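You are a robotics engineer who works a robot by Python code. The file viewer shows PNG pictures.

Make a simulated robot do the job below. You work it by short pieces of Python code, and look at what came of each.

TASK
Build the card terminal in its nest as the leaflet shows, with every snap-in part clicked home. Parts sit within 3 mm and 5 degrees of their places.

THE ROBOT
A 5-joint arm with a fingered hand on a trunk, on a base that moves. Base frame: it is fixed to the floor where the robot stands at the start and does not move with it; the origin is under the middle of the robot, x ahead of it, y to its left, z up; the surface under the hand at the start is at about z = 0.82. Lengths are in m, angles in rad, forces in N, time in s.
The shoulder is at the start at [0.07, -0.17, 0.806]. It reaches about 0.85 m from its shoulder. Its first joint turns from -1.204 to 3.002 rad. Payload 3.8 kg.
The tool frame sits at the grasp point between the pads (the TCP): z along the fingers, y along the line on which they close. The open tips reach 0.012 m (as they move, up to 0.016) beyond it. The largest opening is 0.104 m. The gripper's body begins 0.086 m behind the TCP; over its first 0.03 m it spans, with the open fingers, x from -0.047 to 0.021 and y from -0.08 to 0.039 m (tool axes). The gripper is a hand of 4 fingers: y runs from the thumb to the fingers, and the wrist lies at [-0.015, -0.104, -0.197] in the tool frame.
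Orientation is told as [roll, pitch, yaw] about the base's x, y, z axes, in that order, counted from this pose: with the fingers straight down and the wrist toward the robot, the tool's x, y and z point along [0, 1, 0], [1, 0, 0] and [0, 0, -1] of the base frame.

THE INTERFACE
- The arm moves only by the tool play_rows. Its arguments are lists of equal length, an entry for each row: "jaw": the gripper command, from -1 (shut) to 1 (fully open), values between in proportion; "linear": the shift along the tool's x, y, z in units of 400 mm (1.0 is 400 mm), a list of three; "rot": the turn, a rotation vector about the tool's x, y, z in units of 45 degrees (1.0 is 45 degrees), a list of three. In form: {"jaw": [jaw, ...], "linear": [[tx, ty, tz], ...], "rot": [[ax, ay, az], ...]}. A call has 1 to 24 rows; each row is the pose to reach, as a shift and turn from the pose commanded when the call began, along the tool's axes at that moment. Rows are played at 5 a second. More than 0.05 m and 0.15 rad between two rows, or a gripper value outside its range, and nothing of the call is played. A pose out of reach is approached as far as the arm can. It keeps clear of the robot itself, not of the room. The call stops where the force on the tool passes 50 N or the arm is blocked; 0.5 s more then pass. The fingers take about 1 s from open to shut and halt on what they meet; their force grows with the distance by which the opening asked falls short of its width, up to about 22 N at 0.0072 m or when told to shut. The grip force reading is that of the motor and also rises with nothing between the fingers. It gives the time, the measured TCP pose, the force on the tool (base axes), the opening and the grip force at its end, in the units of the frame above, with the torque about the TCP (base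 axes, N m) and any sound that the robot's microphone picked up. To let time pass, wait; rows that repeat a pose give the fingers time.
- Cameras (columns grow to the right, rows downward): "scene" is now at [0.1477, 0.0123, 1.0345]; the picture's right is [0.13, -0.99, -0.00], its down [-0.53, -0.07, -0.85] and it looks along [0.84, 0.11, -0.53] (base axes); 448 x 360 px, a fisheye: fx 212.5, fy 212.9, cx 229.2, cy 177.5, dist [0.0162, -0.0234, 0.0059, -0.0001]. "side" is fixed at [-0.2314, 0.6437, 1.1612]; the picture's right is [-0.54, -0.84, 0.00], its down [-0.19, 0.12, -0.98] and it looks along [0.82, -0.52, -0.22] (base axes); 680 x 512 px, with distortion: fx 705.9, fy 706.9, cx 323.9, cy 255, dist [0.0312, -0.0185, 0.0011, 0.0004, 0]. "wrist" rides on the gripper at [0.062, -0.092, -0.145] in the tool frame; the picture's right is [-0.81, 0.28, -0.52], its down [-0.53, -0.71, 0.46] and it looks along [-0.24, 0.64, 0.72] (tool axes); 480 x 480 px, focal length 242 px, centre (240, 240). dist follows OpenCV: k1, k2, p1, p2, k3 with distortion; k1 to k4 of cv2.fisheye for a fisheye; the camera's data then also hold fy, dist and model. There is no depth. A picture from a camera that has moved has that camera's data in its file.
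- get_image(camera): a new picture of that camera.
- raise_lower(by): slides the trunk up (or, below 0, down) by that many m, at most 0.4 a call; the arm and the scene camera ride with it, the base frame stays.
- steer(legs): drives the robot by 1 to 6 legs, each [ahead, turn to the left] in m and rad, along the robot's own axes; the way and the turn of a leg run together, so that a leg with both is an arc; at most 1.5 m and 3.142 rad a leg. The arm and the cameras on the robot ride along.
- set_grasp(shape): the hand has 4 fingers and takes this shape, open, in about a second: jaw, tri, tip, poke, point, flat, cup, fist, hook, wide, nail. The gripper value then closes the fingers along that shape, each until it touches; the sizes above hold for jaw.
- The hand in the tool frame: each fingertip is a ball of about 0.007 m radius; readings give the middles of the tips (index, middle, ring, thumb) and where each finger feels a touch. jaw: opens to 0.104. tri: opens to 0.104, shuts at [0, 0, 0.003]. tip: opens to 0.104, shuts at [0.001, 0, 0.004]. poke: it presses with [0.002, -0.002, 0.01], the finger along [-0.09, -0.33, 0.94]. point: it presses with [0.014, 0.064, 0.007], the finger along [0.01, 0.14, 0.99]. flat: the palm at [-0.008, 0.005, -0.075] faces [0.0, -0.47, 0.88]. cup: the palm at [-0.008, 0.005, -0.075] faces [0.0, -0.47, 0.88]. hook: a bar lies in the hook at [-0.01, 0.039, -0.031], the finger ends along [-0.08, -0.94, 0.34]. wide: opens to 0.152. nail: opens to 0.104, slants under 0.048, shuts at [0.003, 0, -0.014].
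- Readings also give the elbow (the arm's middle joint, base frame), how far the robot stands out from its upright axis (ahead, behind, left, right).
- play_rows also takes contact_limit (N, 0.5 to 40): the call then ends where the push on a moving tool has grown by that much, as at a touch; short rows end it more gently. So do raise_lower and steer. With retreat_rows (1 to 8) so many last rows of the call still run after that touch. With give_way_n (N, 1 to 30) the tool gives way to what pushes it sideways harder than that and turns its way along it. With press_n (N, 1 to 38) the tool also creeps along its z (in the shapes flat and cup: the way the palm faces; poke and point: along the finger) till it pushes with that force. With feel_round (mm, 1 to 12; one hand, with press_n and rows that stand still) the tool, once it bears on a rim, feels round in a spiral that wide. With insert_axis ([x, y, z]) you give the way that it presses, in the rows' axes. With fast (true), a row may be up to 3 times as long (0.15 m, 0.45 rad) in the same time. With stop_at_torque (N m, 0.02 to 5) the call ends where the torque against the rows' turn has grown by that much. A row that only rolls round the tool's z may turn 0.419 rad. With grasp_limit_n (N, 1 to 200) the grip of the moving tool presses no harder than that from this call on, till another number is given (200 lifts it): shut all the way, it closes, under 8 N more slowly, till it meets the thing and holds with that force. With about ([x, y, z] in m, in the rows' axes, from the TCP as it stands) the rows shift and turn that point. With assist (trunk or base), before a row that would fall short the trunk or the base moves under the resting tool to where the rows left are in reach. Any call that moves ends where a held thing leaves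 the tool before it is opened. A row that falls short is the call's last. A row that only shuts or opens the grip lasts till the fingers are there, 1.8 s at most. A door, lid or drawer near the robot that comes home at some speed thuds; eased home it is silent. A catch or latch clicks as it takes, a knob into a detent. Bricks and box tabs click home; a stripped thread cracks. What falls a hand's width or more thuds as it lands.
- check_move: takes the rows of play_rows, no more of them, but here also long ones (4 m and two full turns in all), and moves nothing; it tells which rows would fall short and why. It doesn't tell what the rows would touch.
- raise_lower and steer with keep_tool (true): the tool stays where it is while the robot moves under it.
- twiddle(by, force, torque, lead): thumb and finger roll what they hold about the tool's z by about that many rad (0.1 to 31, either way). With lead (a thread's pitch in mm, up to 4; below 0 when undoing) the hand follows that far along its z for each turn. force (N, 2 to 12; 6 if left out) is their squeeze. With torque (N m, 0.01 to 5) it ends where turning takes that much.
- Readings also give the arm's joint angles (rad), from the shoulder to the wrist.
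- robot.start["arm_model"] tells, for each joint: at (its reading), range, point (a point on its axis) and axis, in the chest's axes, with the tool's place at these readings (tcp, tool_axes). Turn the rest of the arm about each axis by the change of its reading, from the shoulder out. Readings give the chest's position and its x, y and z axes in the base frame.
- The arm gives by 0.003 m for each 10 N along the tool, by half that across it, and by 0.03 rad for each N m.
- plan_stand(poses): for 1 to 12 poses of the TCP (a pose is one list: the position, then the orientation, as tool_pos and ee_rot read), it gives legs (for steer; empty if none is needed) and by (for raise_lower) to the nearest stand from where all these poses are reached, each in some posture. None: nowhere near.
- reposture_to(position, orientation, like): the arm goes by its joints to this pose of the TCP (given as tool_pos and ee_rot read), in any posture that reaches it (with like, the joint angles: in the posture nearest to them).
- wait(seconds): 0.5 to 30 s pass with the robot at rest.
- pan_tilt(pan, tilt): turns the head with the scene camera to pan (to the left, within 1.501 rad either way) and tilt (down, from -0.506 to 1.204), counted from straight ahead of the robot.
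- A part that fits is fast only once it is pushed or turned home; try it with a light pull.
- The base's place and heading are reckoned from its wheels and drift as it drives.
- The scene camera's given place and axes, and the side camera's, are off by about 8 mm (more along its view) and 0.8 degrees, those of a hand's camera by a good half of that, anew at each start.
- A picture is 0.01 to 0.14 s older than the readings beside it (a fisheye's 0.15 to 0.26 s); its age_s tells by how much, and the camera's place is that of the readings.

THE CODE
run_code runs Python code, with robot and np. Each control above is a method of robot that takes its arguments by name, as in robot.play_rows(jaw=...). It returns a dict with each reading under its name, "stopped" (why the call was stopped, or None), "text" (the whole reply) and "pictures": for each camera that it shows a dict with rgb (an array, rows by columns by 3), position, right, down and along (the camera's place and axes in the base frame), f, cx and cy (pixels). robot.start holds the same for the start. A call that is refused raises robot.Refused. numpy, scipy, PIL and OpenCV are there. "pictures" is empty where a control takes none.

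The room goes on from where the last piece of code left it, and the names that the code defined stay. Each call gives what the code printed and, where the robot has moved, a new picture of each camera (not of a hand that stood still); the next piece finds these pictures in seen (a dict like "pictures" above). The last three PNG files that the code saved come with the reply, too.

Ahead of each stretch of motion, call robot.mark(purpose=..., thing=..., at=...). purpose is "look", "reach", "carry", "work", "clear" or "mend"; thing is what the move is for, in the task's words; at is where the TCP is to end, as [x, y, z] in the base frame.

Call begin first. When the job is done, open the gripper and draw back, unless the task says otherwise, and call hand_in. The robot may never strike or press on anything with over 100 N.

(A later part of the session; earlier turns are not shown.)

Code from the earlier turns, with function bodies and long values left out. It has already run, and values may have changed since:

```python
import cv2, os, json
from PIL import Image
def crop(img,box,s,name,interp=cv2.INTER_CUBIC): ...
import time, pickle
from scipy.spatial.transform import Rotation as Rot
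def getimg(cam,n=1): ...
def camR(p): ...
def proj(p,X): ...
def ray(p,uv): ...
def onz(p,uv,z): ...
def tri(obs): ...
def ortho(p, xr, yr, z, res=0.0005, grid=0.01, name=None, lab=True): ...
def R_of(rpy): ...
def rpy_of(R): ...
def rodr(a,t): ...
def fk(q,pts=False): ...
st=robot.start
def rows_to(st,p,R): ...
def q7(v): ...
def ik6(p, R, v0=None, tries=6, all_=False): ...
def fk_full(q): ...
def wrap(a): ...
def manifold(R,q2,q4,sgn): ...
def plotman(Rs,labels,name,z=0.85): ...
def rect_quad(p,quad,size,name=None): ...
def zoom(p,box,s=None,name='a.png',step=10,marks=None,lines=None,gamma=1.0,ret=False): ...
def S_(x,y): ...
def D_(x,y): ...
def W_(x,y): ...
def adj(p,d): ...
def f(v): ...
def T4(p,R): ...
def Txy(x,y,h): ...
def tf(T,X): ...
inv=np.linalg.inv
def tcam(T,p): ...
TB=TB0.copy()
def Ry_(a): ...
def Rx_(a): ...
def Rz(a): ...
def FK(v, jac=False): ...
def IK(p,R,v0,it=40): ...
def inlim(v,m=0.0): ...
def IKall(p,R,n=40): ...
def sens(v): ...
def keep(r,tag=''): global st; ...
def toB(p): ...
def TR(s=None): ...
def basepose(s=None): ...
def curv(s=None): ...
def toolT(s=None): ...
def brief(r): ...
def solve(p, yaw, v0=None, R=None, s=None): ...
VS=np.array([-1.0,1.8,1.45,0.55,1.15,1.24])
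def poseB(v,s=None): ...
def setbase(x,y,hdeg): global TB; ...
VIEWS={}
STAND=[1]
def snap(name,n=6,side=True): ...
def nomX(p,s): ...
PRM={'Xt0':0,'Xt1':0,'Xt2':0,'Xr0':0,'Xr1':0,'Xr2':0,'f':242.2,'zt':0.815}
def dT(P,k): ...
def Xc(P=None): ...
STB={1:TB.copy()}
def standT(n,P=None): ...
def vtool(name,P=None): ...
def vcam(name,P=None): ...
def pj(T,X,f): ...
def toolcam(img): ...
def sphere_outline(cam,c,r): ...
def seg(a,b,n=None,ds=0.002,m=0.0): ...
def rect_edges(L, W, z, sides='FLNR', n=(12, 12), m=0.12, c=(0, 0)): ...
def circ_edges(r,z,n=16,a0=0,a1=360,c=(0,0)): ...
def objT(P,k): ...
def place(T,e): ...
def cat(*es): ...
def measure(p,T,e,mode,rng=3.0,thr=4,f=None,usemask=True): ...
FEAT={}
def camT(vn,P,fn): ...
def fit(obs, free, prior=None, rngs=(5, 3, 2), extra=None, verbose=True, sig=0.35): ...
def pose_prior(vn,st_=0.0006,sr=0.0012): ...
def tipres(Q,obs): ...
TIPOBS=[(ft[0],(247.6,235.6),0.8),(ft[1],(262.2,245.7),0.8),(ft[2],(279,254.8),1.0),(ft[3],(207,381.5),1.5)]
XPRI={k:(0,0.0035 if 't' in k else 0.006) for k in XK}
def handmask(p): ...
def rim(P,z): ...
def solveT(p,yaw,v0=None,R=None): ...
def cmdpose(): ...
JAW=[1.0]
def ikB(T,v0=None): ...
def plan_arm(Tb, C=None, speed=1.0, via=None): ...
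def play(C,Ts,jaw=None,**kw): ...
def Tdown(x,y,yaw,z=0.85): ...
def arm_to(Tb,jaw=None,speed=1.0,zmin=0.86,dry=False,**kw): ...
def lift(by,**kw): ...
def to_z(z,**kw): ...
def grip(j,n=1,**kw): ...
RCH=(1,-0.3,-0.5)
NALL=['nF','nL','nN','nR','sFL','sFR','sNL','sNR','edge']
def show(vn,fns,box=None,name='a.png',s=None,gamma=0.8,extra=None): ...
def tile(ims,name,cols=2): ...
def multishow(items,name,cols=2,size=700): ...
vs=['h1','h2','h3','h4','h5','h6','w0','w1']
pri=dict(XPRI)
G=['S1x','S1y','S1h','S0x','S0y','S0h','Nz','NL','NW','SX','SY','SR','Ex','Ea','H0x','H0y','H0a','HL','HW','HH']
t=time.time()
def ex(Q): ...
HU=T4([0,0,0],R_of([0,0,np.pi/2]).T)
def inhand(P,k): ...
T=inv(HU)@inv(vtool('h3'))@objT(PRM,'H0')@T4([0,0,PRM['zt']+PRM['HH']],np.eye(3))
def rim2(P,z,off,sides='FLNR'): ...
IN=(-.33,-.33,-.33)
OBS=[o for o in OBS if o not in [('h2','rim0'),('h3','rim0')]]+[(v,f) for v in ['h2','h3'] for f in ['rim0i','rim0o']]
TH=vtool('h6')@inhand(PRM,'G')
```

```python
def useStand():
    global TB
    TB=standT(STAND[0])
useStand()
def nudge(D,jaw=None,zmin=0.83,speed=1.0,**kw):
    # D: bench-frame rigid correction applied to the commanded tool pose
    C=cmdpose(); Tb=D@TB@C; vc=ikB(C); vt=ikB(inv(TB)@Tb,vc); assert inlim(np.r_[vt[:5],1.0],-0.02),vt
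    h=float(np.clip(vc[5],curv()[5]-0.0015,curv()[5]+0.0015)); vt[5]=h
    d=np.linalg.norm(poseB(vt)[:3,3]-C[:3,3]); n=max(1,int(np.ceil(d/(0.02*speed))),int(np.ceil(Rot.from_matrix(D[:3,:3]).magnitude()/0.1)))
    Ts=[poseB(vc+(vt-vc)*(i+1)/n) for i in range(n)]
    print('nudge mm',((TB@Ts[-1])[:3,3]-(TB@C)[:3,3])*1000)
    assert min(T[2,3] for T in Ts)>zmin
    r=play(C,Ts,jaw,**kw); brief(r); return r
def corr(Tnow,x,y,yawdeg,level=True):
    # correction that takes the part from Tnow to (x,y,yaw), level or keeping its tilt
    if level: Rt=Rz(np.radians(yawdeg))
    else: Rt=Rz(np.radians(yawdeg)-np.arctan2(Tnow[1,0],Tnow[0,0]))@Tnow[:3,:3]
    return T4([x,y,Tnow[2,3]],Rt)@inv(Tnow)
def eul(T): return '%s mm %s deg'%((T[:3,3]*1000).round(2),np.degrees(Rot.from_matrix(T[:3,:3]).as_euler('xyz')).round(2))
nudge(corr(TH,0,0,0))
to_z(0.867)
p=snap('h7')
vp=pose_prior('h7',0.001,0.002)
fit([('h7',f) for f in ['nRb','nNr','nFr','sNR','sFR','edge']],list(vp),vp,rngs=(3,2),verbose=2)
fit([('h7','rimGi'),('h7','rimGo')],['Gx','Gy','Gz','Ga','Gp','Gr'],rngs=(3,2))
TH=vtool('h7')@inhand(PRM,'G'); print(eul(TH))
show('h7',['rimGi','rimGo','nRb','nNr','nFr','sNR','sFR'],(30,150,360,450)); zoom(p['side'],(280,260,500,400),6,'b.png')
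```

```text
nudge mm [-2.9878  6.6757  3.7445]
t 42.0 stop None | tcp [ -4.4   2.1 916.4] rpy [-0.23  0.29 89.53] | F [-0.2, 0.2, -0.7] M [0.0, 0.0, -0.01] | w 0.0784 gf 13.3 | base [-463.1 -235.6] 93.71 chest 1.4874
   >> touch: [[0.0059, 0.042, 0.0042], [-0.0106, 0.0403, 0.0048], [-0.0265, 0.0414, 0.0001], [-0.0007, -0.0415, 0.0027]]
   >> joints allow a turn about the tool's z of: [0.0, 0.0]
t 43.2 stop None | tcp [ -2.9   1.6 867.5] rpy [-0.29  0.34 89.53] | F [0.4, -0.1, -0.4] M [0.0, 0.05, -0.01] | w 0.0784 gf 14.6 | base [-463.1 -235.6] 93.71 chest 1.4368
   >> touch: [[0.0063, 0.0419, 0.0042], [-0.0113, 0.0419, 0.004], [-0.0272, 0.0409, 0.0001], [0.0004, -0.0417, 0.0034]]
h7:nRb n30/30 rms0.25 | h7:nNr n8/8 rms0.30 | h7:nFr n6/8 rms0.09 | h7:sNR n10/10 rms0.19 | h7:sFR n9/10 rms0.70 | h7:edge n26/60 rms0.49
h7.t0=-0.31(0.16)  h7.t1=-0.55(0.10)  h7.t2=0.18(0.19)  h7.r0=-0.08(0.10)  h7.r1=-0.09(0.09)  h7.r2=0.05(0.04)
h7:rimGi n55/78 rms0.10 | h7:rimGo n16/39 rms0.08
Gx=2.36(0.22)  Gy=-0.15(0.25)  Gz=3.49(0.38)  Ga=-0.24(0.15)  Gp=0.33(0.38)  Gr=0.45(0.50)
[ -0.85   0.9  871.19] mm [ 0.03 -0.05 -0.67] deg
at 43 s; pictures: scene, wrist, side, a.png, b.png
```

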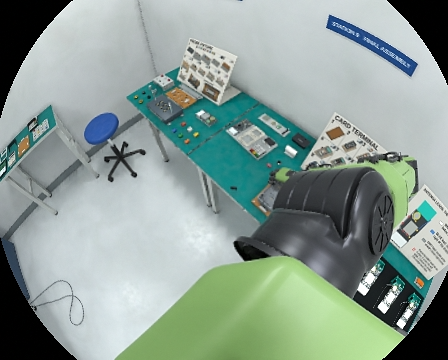

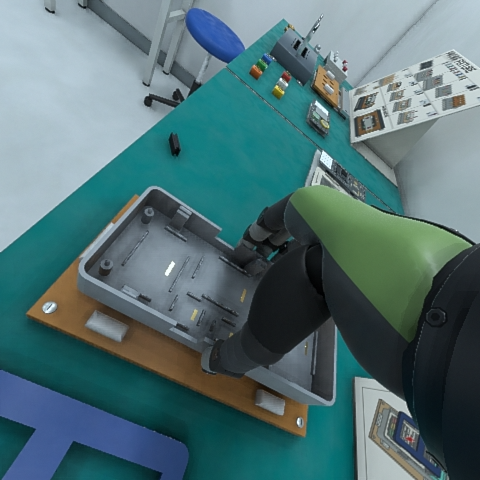

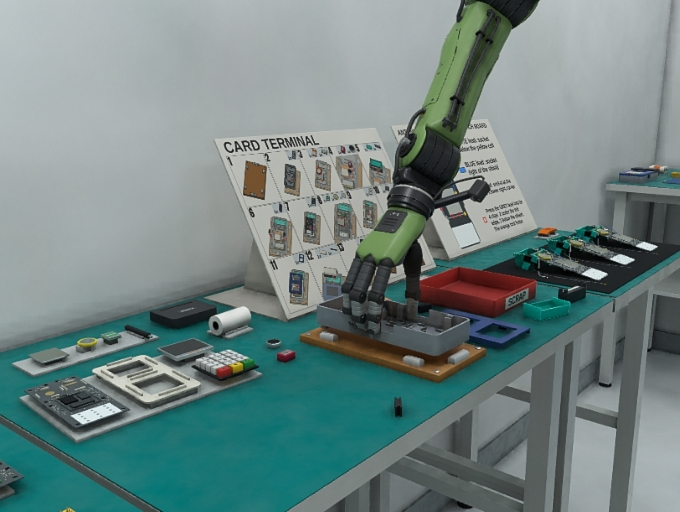

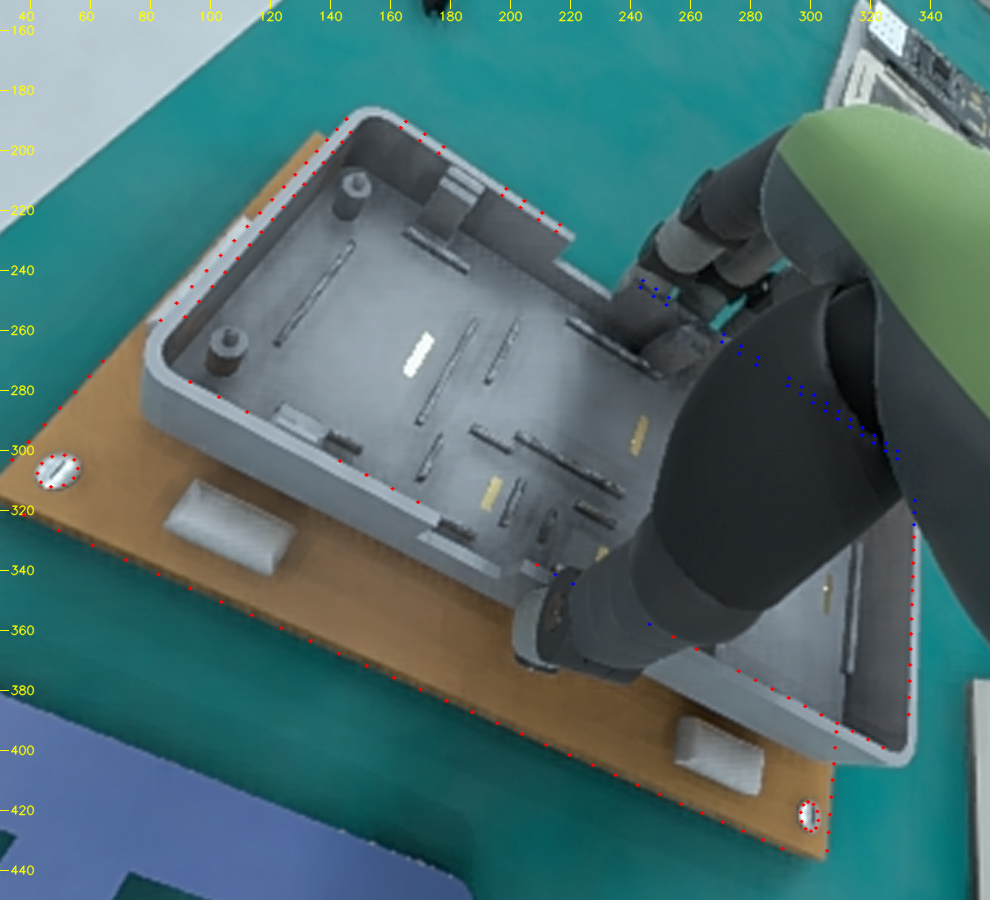

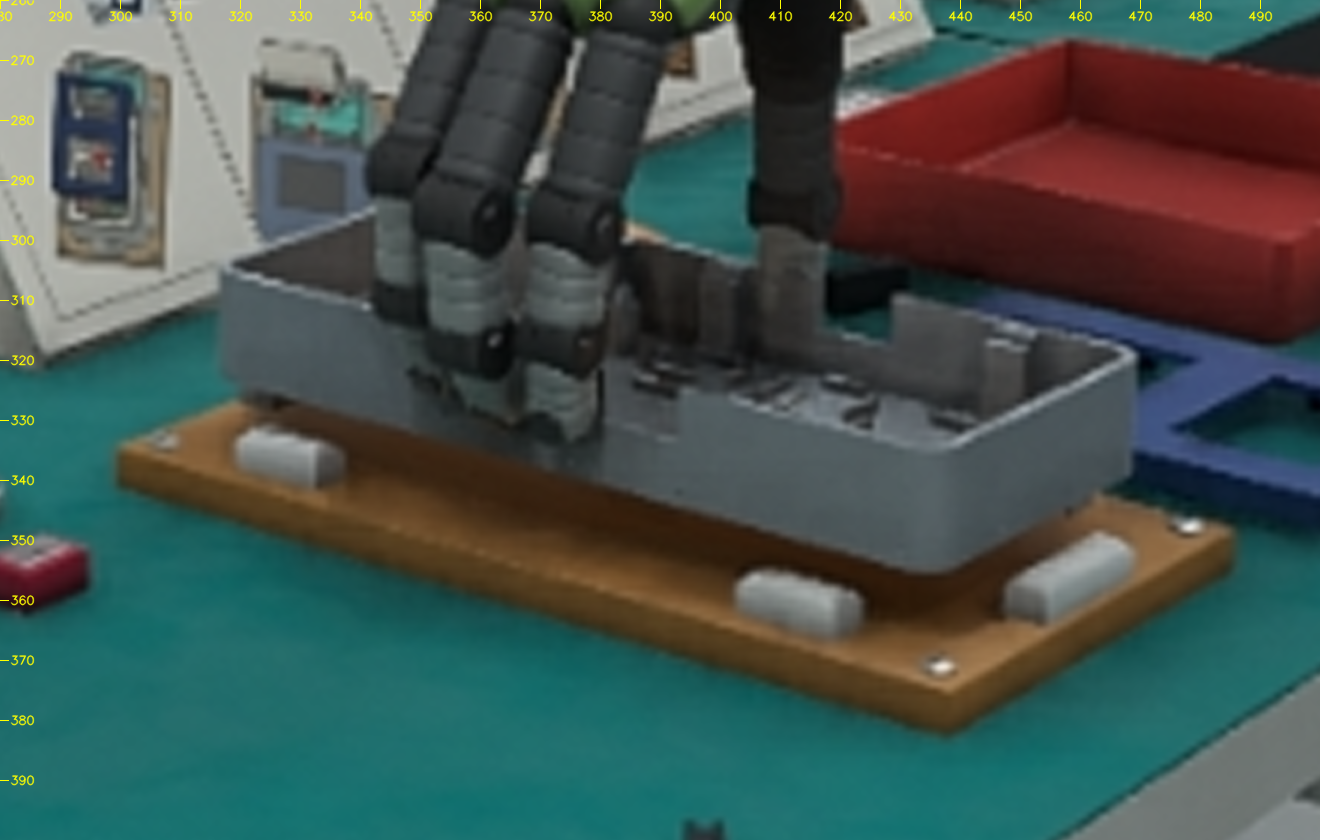

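```python
nudge(corr(TH,0,0,0,level=False))
r=lift(-0.021,contact_limit=6)
p=snap('h8')
vp=pose_prior('h8',0.001,0.002)
fit([('h8',f) for f in ['nRb','nNr','nFr','sNR','sFR','edge']],list(vp),vp,rngs=(3,2),verbose=2)
fit([('h8','rimGi'),('h8','rimGo')],['Gx','Gy','Gz','Ga','Gp','Gr'],rngs=(3,2))
TH=vtool('h8')@inhand(PRM,'G'); print(eul(TH))
zoom(p['side'],(280,260,500,400),6,'b.png')
```

```text
nudge mm [ 0.8435 -0.935   0.1995]
t 43.6 stop None | tcp [ -1.1   0.8 868. ] rpy [-0.34  0.29 90.1 ] | F [-0.5, 0.3, -1.0] M [0.0, 0.04, 0.01] | w 0.0784 gf 14.2 | base [-463.1 -235.6] 93.71 chest 1.4369
   >> touch: [[0.0057, 0.0425, 0.0043], [-0.0102, 0.0406, 0.0038], [-0.0266, 0.0407, 0.0001], [-0.0002, -0.0416, 0.0035]]
   >> joints allow a turn about the tool's z of: [0.0, 0.0]
t 45.5 stop the force on the tool changed by as much as was asked; the commanded pose is now the measured one | tcp [ -2.6   1.6 850. ] rpy [-0.34  0.11 90.16] | F [-1.0, -0.7, 2.0] M [0.02, -0.03, 0.09] | w 0.0784 gf 14.7 | base [-463.1 -235.6] 93.71 chest 1.4236
   >> touch: [[0.0065, 0.0413, 0.0031], [-0.0107, 0.0397, 0.0039], [-0.0281, 0.0409, 0.0007], [0.0007, -0.0428, 0.0027]]
   >> stopped: the force on the tool changed by as much as was asked; the commanded pose is now the measured one
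h8:nRb n30/30 rms0.34 | h8:nNr n8/8 rms0.33 | h8:nFr n6/8 rms0.21 | h8:sNR n10/10 rms0.25 | h8:sFR n9/10 rms0.74 | h8:edge n28/60 rms0.18
h8.t0=0.51(0.14)  h8.t1=-1.83(0.08)  h8.t2=1.59(0.17)  h8.r0=-0.13(0.09)  h8.r1=-0.14(0.09)  h8.r2=-0.04(0.04)
h8:rimGi n55/78 rms0.12 | h8:rimGo n16/39 rms0.29
Gx=2.04(0.22)  Gy=-0.37(0.25)  Gz=3.54(0.38)  Ga=-0.50(0.15)  Gp=0.25(0.38)  Gr=0.46(0.50)
[ -0.03  -0.6  855.15] mm [ 0.22 -0.24 -0.39] deg
at 46 s; pictures: scene, wrist, side, b.png
```

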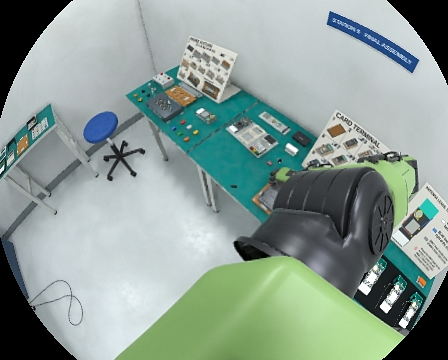

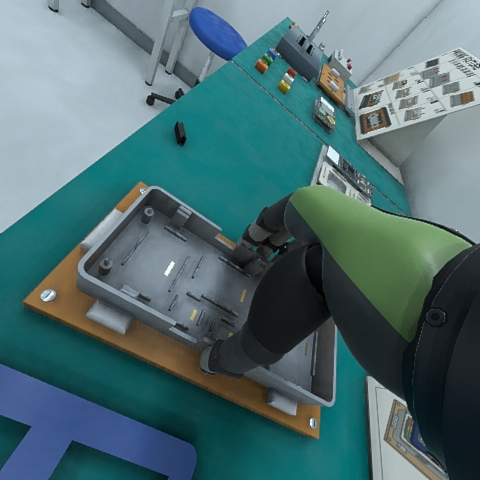

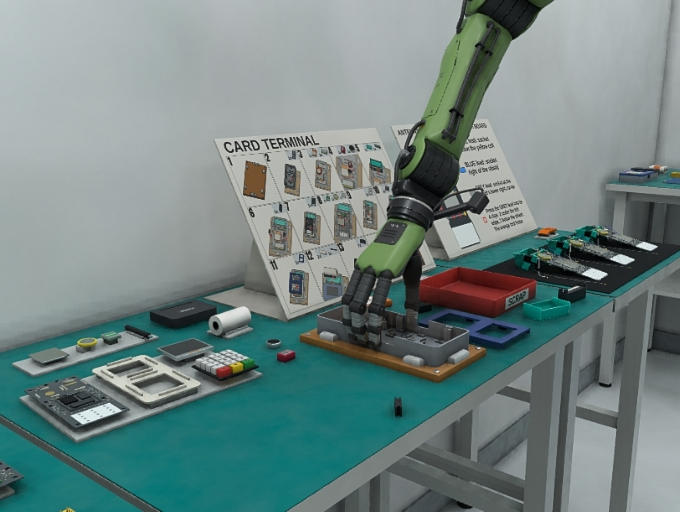

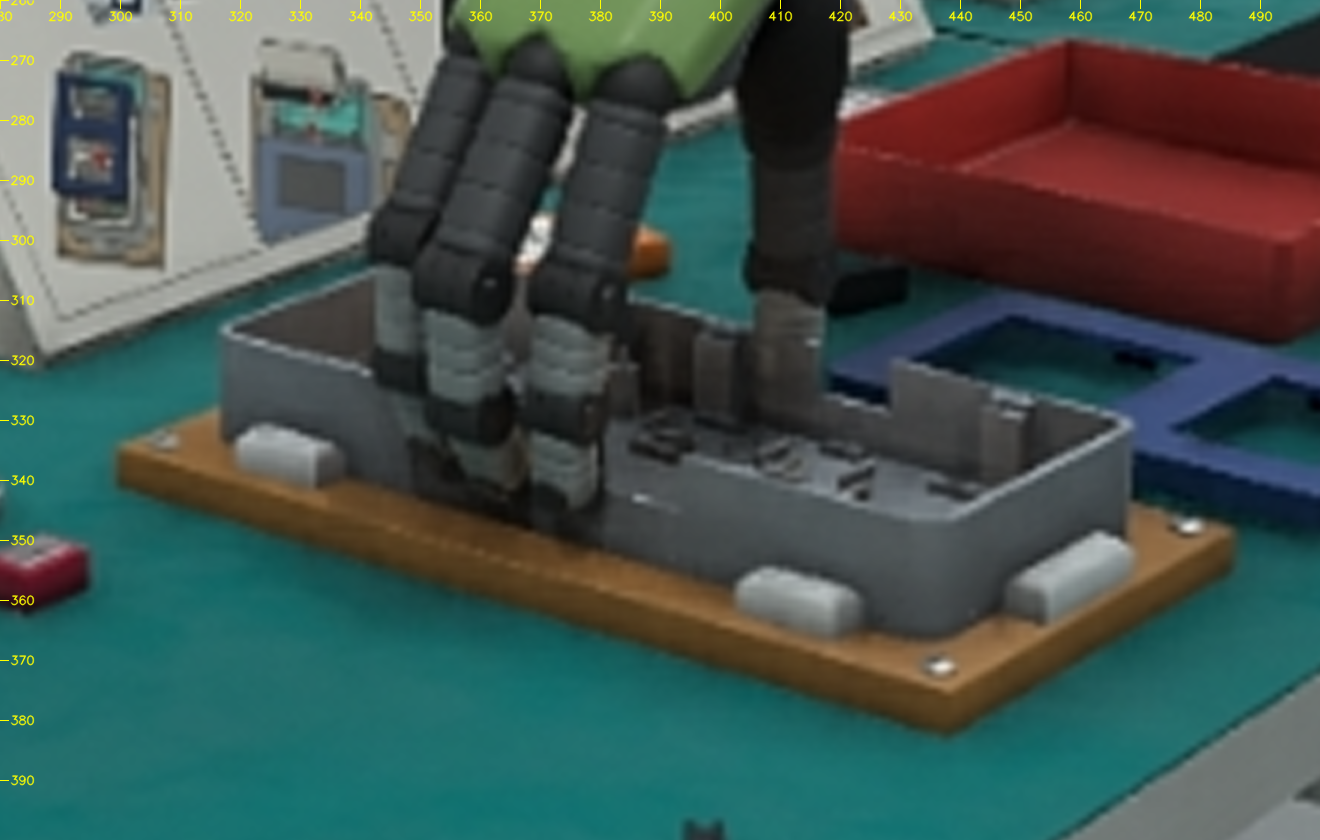

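```python
robot.mark(purpose='clear',thing='lower housing',at=toB([0,0,0.908]).tolist())
grip(0.95)
lift(0.057)
p=snap('h9')
PRM.update({'H1x':0,'H1y':0,'H1a':0})
def ZR(P): return P['Nz']+P['HH']
FEAT['rim1i']=(lambda P:place(objT(P,'H1'),rim2(P,ZR(P),-P['Hwi'])),IN,10)
FEAT['rim1o']=(lambda P:place(objT(P,'H1'),rim2(P,ZR(P),P['Hwi'],'L')),(0.2,0.3,0.5),10)
FEAT['rim1']=(lambda P:place(objT(P,'H1'),rim(P,ZR(P))),'ridge',15)
vp=pose_prior('h9',0.001,0.002)
fit([('h9',f) for f in ['nRb','nNr','nNl','nFr','sNR','sFR','sNL','edge','rim1i']],list(vp)+['H1x','H1y','H1a'],vp,rngs=(3,2),verbose=2)
def hcam(vn,k): return tcam(inv(T4([PRM[k+'x'],PRM[k+'y'],PRM['zt'] if k=='H0' else PRM['Nz']],Rz(PRM[k+'a']))),vcam(vn))
tile([ortho(hcam(vn,k),(-0.102,0.102),(-0.046,0.046),0.0025,0.00016,0.01) for vn,k in [('h2','H0'),('h3','H0'),('h9','H1')]],'a.png',3)
```

```text
t 50.7 stop None | tcp [ -2.4   1.3 850.1] rpy [-0.34  0.11 90.16] | F [0.0, -0.2, 0.2] M [-0.02, -0.01, 0.0] | w 0.0972 gf 0.1 | base [-463.1 -235.6] 93.71 chest 1.4219
   >> mean force: [-0.11, 0.03, 0.1]
   >> joints allow a turn about the tool's z of: [0.0, 0.0]
   tips [[0.0067, 0.0539, 0.0033], [-0.011, 0.0564, 0.0046], [-0.0282, 0.0583, 0.0016], [0.0, -0.0596, 0.0012]]
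t 52.0 stop None | tcp [ -1.7   0.2 906.2] rpy [-0.17  0.34 90.1 ] | F [1.4, -1.2, -0.5] M [0.0, -0.03, -0.03] | w 0.0972 gf 0.0 | base [-463.1 -235.6] 93.71 chest 1.4771
h9:nRb n30/30 rms0.26 | h9:nNr n8/8 rms0.32 | h9:nNl n8/8 rms0.10 | h9:nFr n6/8 rms0.61 | h9:sNR n10/10 rms0.58 | h9:sFR n10/10 rms0.50 | h9:sNL n8/10 rms0.99 | h9:edge n29/60 rms0.46 | h9:rim1i n59/78 rms0.18
h9.t0=-0.68(0.22)  h9.t1=-0.57(0.16)  h9.t2=1.07(0.20)  h9.r0=-0.07(0.10)  h9.r1=0.02(0.09)  h9.r2=0.06(0.04)  H1x=0.17(0.16)  H1y=-0.30(0.13)  H1a=-0.32(0.10)
at 52 s; pictures: scene, wrist, side, a.png
```

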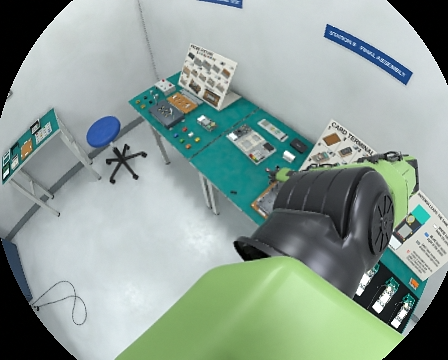

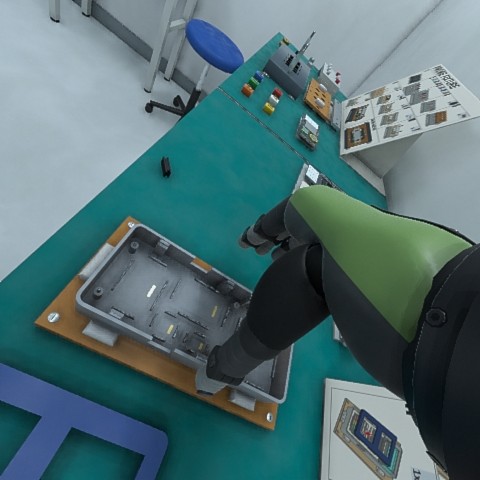

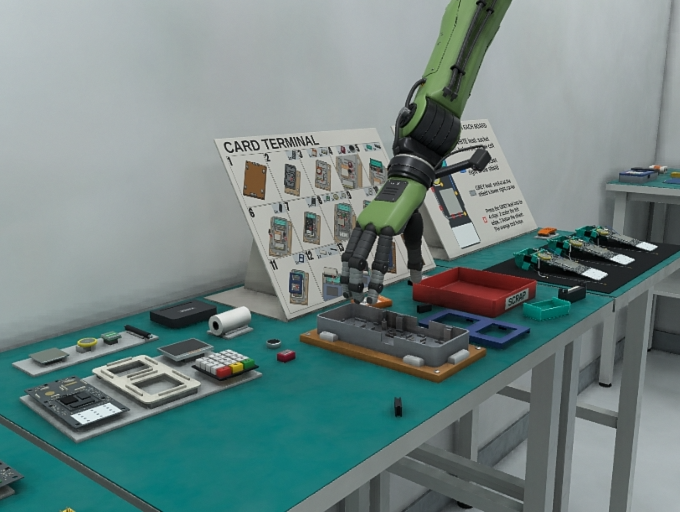

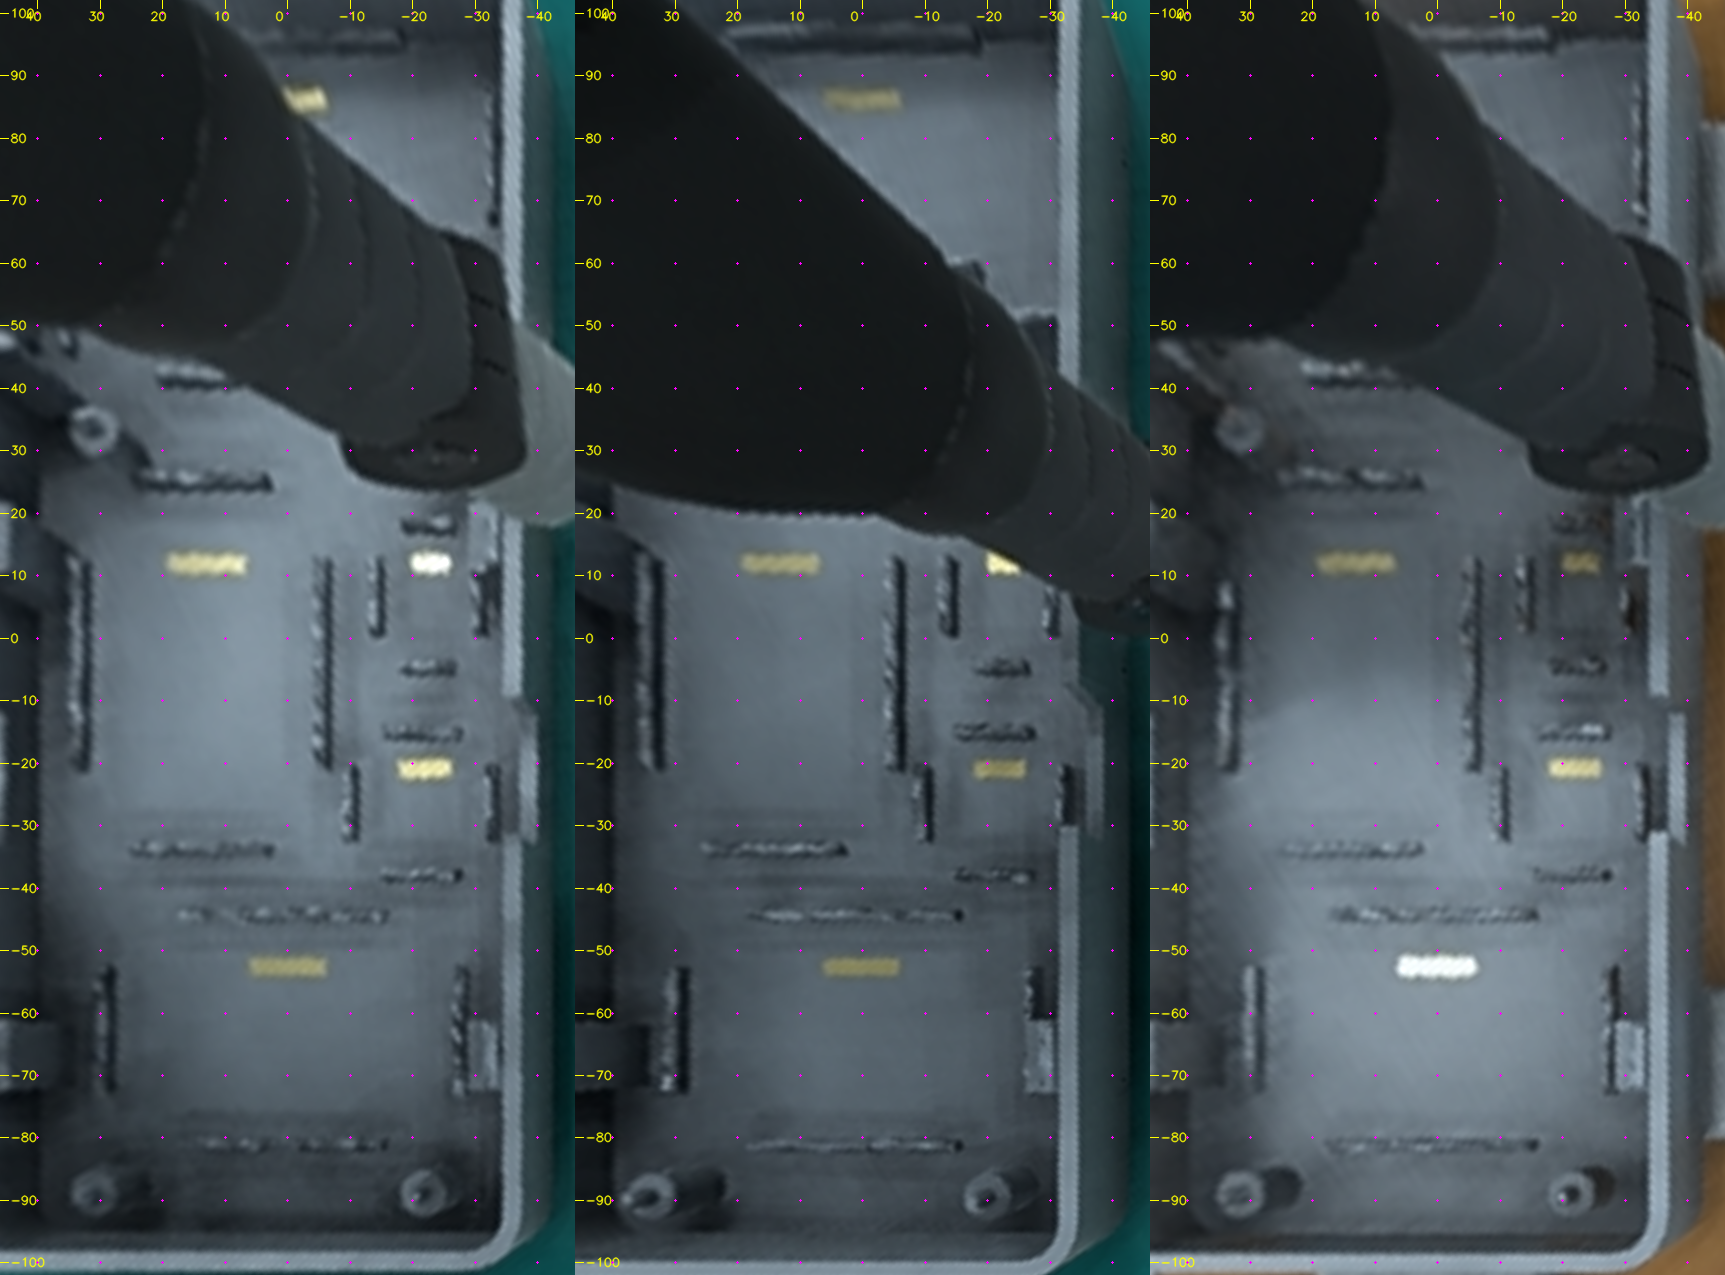

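```python
def jw(w): return float(np.clip(2*w/0.104-1,-1,1))
def shape(s):
    r=keep(robot.set_grasp(shape=s),'shape'); JAW[0]=1.0; brief(r); print('   tips',r['fingertips']); return r
def drive(legs,**kw):
    global TB
    b0=basepose(); h0=st['robot x, y, heading'][2]; T0=TR()
    r=keep(robot.steer(legs=[[float(a),float(b)] for a,b in legs],**kw),'steer')
    # wheels over-read turns by about 2.8 %
    D=inv(T0)@TR(); dh=wrap(st['robot x, y, heading'][2]-h0)
    x,y,h=b0
    for a,t in legs:
        x+=a*np.cos(h+t/2)*np.sinc(t/2/np.pi); y+=a*np.sin(h+t/2)*np.sinc(t/2/np.pi); h+=t
    bo=basepose(); print('odometry',bo[:2]*1000,np.degrees(bo[2]),'commanded',x*1000,y*1000,np.degrees(h))
    hh=b0[2]+dh/1.028
    if len(legs)==1: setbase(bo[0],bo[1],np.degrees(hh))
    else: setbase(x,y,np.degrees(hh))
    STAND[0]=max(STB)+1; STB[STAND[0]]=TB.copy(); brief(r); return r
def feas(base,p,yaw,v0=None):
    Ti=inv(Txy(base[0],base[1],np.radians(base[2]))); pr=tf(Ti,p); v=IK(pr,Ti[:3,:3]@R_of([0,0,np.radians(yaw)]),VS if v0 is None else v0)
    print('  ',pr[:2].round(3),'psi',round(yaw-base[2],1),None if v is None else (v.round(2).tolist(),bool(inlim(v,0.02)),sens(v))); return v
A=(-0.458,-0.40,90)
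feas(A,[0.128,-0.133,0.83],73); feas(A,[-0.005,0.013,0.84],180)
robot.mark(purpose='reach',thing='battery',at=toB([0.128,-0.133,0.83]).tolist())
shape('tri')
drive([[-0.165,np.radians(-3.7)]])
arm_to(Tdown(0.128,-0.133,73),jaw=jw(0.072))
p=snap('b1'); print(st['fingertips'])
show('b1',NALL,(0,100,480,480),'a.png')
```

```text
[ 0.267 -0.586] psi -17 ([-0.89, 1.27, 1.39, -0.0, 1.5, 1.34], True, 'dq/dxy 3.3 dq/dyaw 1.0 dh/dx -0.75 dh/dy 0.37 dh/dyaw -0.03')
   [ 0.413 -0.453] psi 90 ([-1.06, 2.14, 1.23, 1.14, 0.75, 1.17], True, 'dq/dxy 4.0 dq/dyaw 0.7 dh/dx -1.45 dh/dy 0.39 dh/dyaw -0.02')
t 52.9 stop None | tcp [ -1.9   0.  906.4] rpy [-0.29  0.34 90.16] | F [0.4, 0.5, -1.2] M [0.0, -0.06, 0.0] | w 0.0985 gf 0.0 | base [-463.1 -235.6] 93.71 chest 1.4771
   tips [[0.0078, 0.0575, 0.0027], [-0.0095, 0.0595, 0.0035], [-0.0247, -0.0078, -0.0528], [0.0, -0.0596, 0.0012]]
odometry [-451.9771 -402.6629] 89.9284549813325 commanded -457.75634133135685 -400.4517617397664 90.00997642919593
t 54.8 stop None | tcp [  17.  -196.4  908.5] rpy [-0.17  0.17 86.54] | F [0.4, 0.0, 0.3] M [-0.02, 0.01, 0.01] | w 0.103 gf 0.1 | base [-452.  -402.7] 90.03 chest 1.4756
rows 5 z min 0.9134 end 0.9641 v [-0.8897  1.2648  1.4115 -0.0266  1.4997  1.4765] chest for that z 1.362
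t 56.3 stop None | tcp [ 128.6 -132.9  966. ] rpy [-0.06  0.06 73.07] | F [0.3, -0.5, 0.8] M [0.01, 0.01, 0.01] | w 0.0752 gf 6.5 | base [-452.  -402.7] 90.03 chest 1.476
   >> joints allow a turn about the tool's z of: [0.175, 0.0]
[[0.0085, 0.0429, 0.0044], [-0.0089, 0.0432, 0.0038], [-0.0249, -0.0065, -0.0557], [-0.0003, -0.0442, 0.0038]]
at 56 s; pictures: scene, wrist, side, a.png
```

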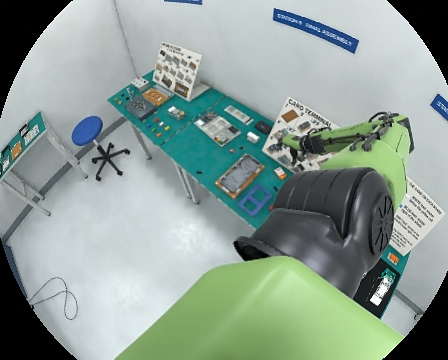

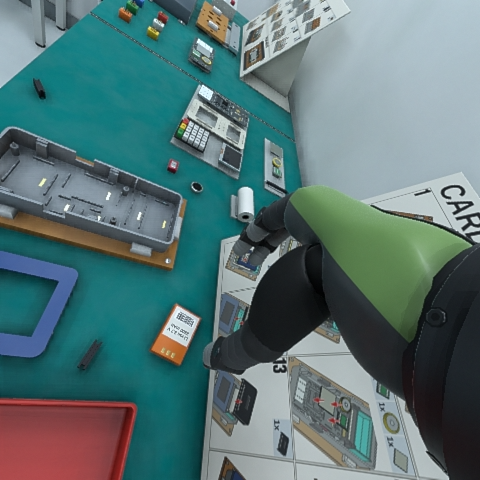

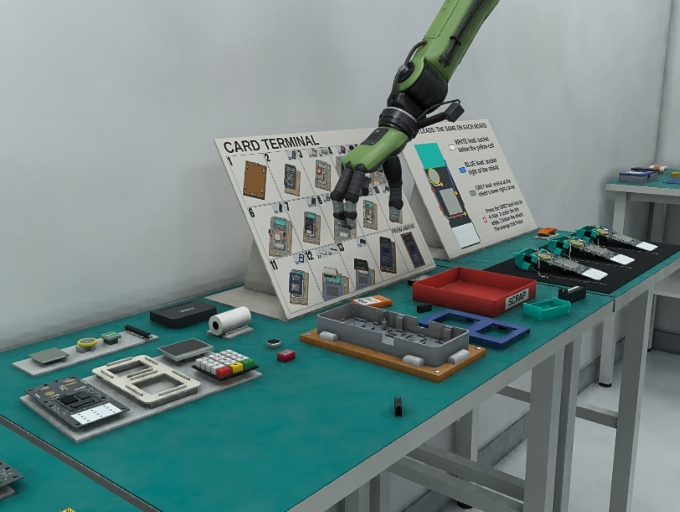

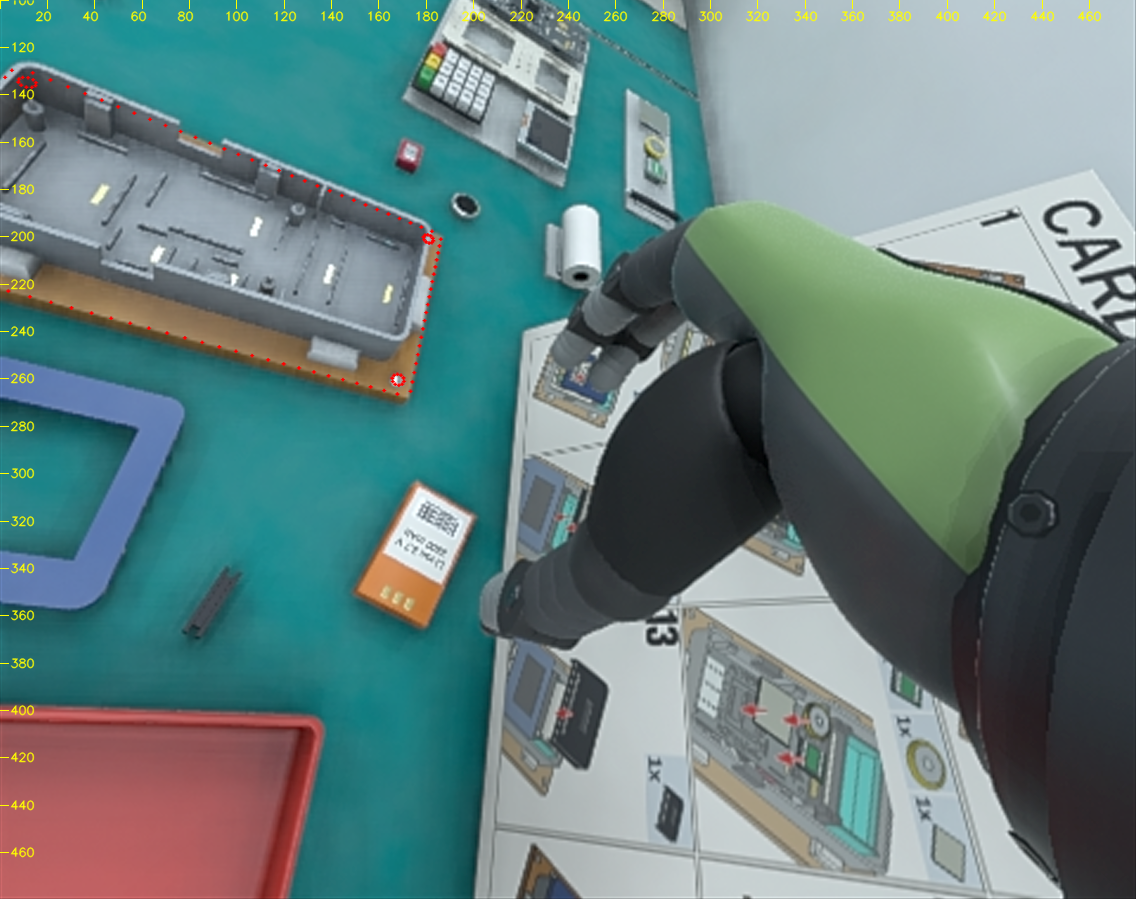

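```python
def loc(vn,feats,newstand=False,rngs=(4,2.5,2),st_=0.0008,verbose=2):
    vp=pose_prior(vn,st_,0.0015); free=list(vp)
    if newstand:
        k='S%d'%VIEWS[vn]['stand']; vp.update({k+'x':(0,0.015),k+'y':(0,0.015),k+'h':(0,0.02)}); free=list(vp)
    fit([(vn,f) for f in feats],free,vp,rngs=rngs,verbose=verbose)
    if newstand: useStand()
loc('b1',['rim1i','nRb','nRt','nFr','sFR','sFL','edge'],True)
c=vcam('b1')
LF=dict(o=np.array([0.177,0.012,0.8187]),lean=np.radians(30.5))
def leafimg(cam,xr,yr,res=0.00012,name=None):
    # x: along the leaflet to the right, y: up along its face
    xs=np.arange(xr[0],xr[1],res); ys=np.arange(yr[1],yr[0],-res); YY,XX=np.meshgrid(ys,xs,indexing='ij')
    X=LF['o']+XX[...,None]*np.array([0,-1,0])+YY[...,None]*np.array([np.sin(LF['lean']),0,np.cos(LF['lean'])])
    uv=proj(cam,X).astype(np.float32); o=cv2.remap(cam['rgb'],uv[...,0],uv[...,1],cv2.INTER_LANCZOS4)
    if name: Image.fromarray(o).save(name)
    return o
leafimg(c,(0.16,0.28),(0.0,0.185),0.00014,'b.png')
def Hc(vn): return hcam(vn,'H1')
tile([ortho(c,(0.02,0.17),(-0.19,-0.09),0.8267,0.00015,0.01),ortho(Hc('b1'),(-0.04,0.11),(-0.046,0.05),0.0025,0.00015,0.01)],'a.png');
```

```text
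b1:rim1i n61/78 rms0.19 | b1:nRb n24/30 rms0.07 | b1:nRt n23/30 rms0.14 | b1:nFr n8/8 rms0.13 | b1:sFR n10/10 rms0.28 | b1:sFL n9/10 rms0.49 | b1:edge n19/60 rms0.23
b1.t0=-0.00(0.80)  b1.t1=0.00(0.80)  b1.t2=-1.15(0.43)  b1.r0=-0.02(0.07)  b1.r1=-0.06(0.07)  b1.r2=0.00(0.09)  S2x=-0.30(0.86)  S2y=1.00(0.85)  S2h=0.20(0.11)
at 56 s; pictures: b.png, a.png
```

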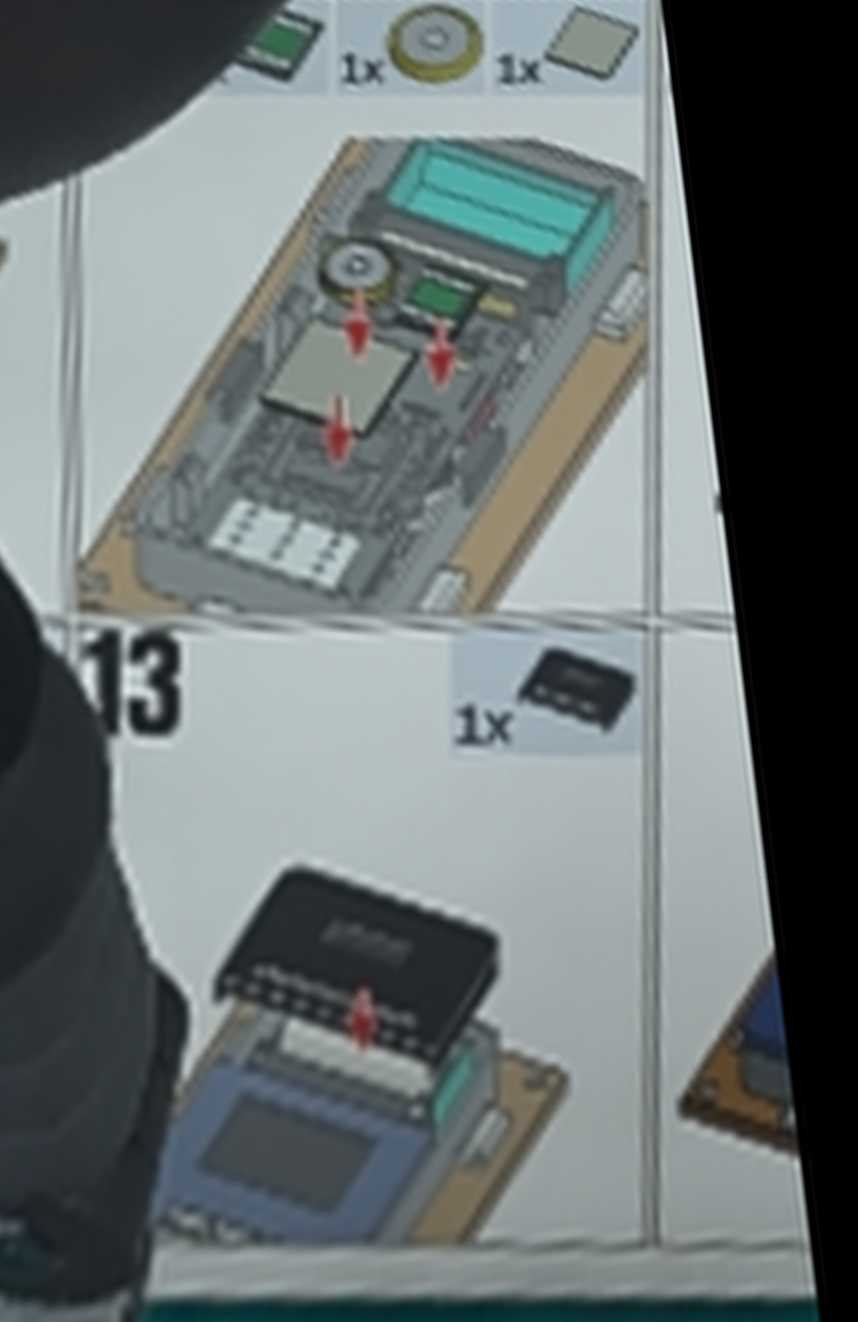

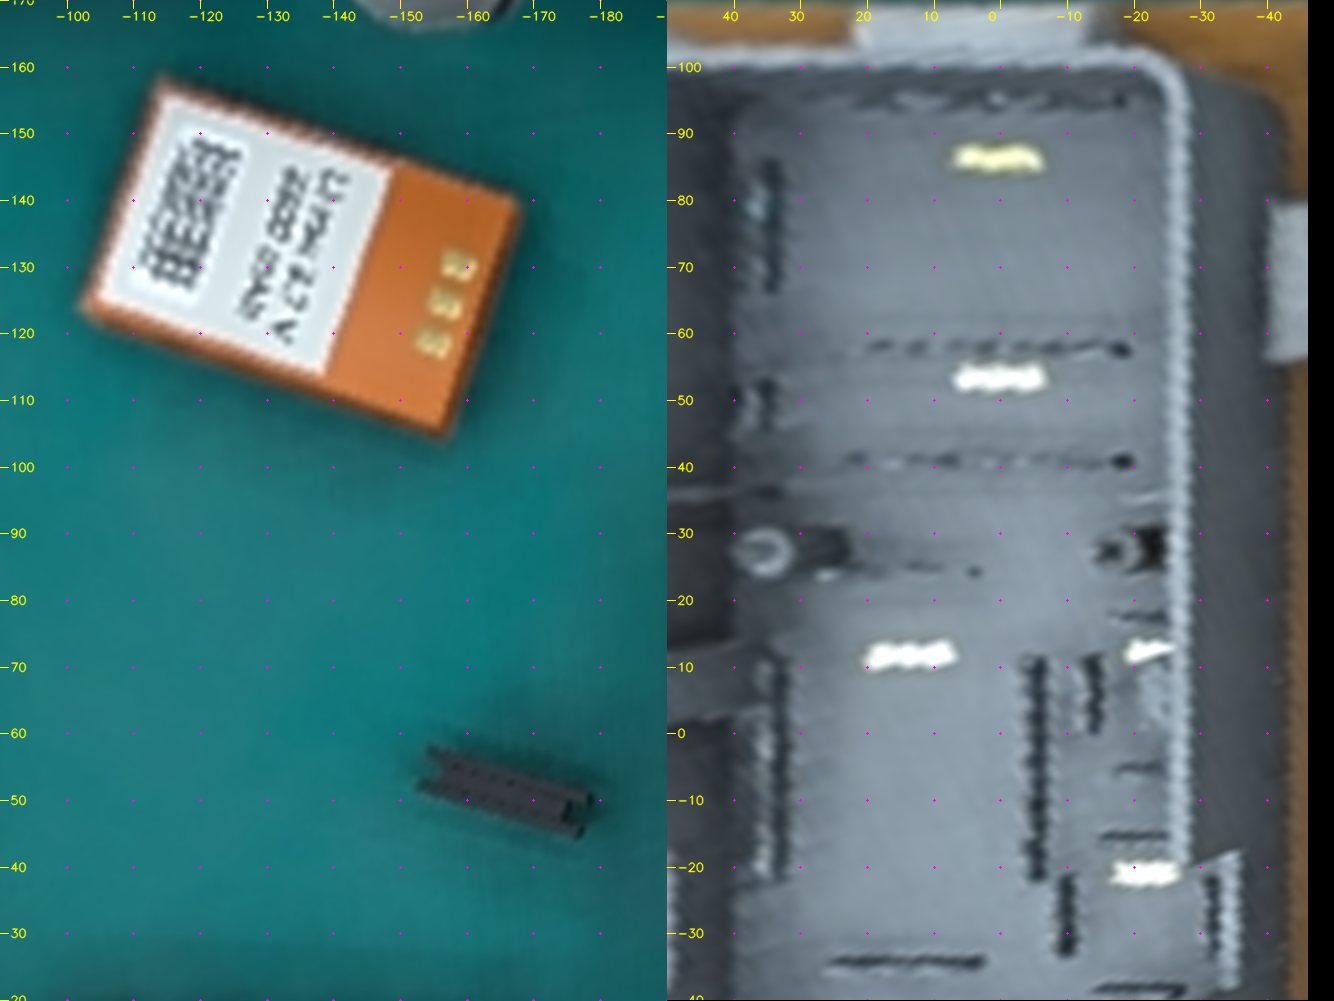

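```python
PRM.update({'Bx':0.132,'By':-0.135,'Ba':np.radians(-109.5),'BL':0.056,'BW':0.036,'BH':0.008,'Bl0':-0.0265,'Bl1':0.009,'BlW':0.032})
def bat_out(P,z,sides): return rect_edges(P['BL'],P['BW'],z,sides,(14,10),0.08)
def bat_lab(P,z): return rect_edges(P['Bl1']-P['Bl0'],P['BlW'],z,'FLNR',(10,10),0.08,c=((P['Bl0']+P['Bl1'])/2,0))
ORG=(0.8,-0.2,-0.5); LAB=(0.1,0.4,0.5)
FEAT['Blab']=(lambda P:place(objT(P,'B'),bat_lab(P,P['zt']+P['BH'])),LAB,20)
def facing(T,cam):   # which side faces of a box the camera sees
    c=tf(inv(T),cam['position']); return c
for sd in 'FLNR':
    FEAT['Bt'+sd]=(lambda P,sd=sd:place(objT(P,'B'),bat_out(P,P['zt']+P['BH'],sd)),ORG,15)
    FEAT['Bb'+sd]=(lambda P,sd=sd:place(objT(P,'B'),bat_out(P,P['zt'],sd)),ORG,15)
def sil(vn,k,L,W,pre):
    c=tf(inv(objT(PRM,k)),vcam(vn)['position']); vis={'F':c[0]>L/2,'N':c[0]<-L/2,'L':c[1]>W/2,'R':c[1]<-W/2}
    return [(vn,pre+('b' if vis[s] else 't')+s) for s in 'FLNR']
print(sil('b1','B',0.056,0.036,'B'))
fit([('b1','Blab')]+sil('b1','B',0.056,0.036,'B'),['Bx','By','Ba','BL','BW','Bl0','Bl1','BlW'],rngs=(2,1.5))
yaw=np.degrees(PRM['Ba'])+180
arm_to(Tdown(PRM['Bx'],PRM['By'],yaw),jaw=jw(0.070))
to_z(0.862)
p=snap('b2'); print(st['fingertips'])
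show('b2',['Blab','BtF','BtL','BtN','BtR','rim1i','nRb','sFR'],(0,100,400,440),'a.png'); zoom(p['side'],(320,190,460,330),7,'b.png')
```

```text
[('b1', 'BbF'), ('b1', 'BtL'), ('b1', 'BtN'), ('b1', 'BbR')]
b1:Blab n40/40 rms0.10 | b1:BbF n10/10 rms0.17 | b1:BtL n14/14 rms0.32 | b1:BtN n10/10 rms0.08 | b1:BbR n14/14 rms0.23
Bx=132.42(0.12)  By=-134.31(0.15)  Ba=-108.56(0.40)  BL=57.14(0.30)  BW=37.19(0.31)  Bl0=-26.38(0.28)  Bl1=9.77(0.25)  BlW=33.39(0.33)
t 57.1 stop None | tcp [ 133.4 -132.9  963.5] rpy [ 0.06 -0.11 71.38] | F [-0.4, 0.5, -0.8] M [0.03, 0.01, 0.02] | w 0.0731 gf 0.0 | base [-450.9 -403.2] 90.23 chest 1.476
   >> joints allow a turn about the tool's z of: [0.175, 0.0]
t 58.8 stop None | tcp [ 132.5 -134.   863.3] rpy [-0.06 -0.11 71.38] | F [0.6, -0.2, 0.2] M [0.0, 0.03, -0.02] | w 0.0731 gf 0.2 | base [-450.9 -403.2] 90.23 chest 1.376
[[0.0085, 0.0425, 0.0042], [-0.0095, 0.0418, 0.0032], [-0.0248, -0.0071, -0.0542], [-0.0001, -0.0423, 0.0029]]
at 59 s; pictures: scene, wrist, side, a.png, b.png
```

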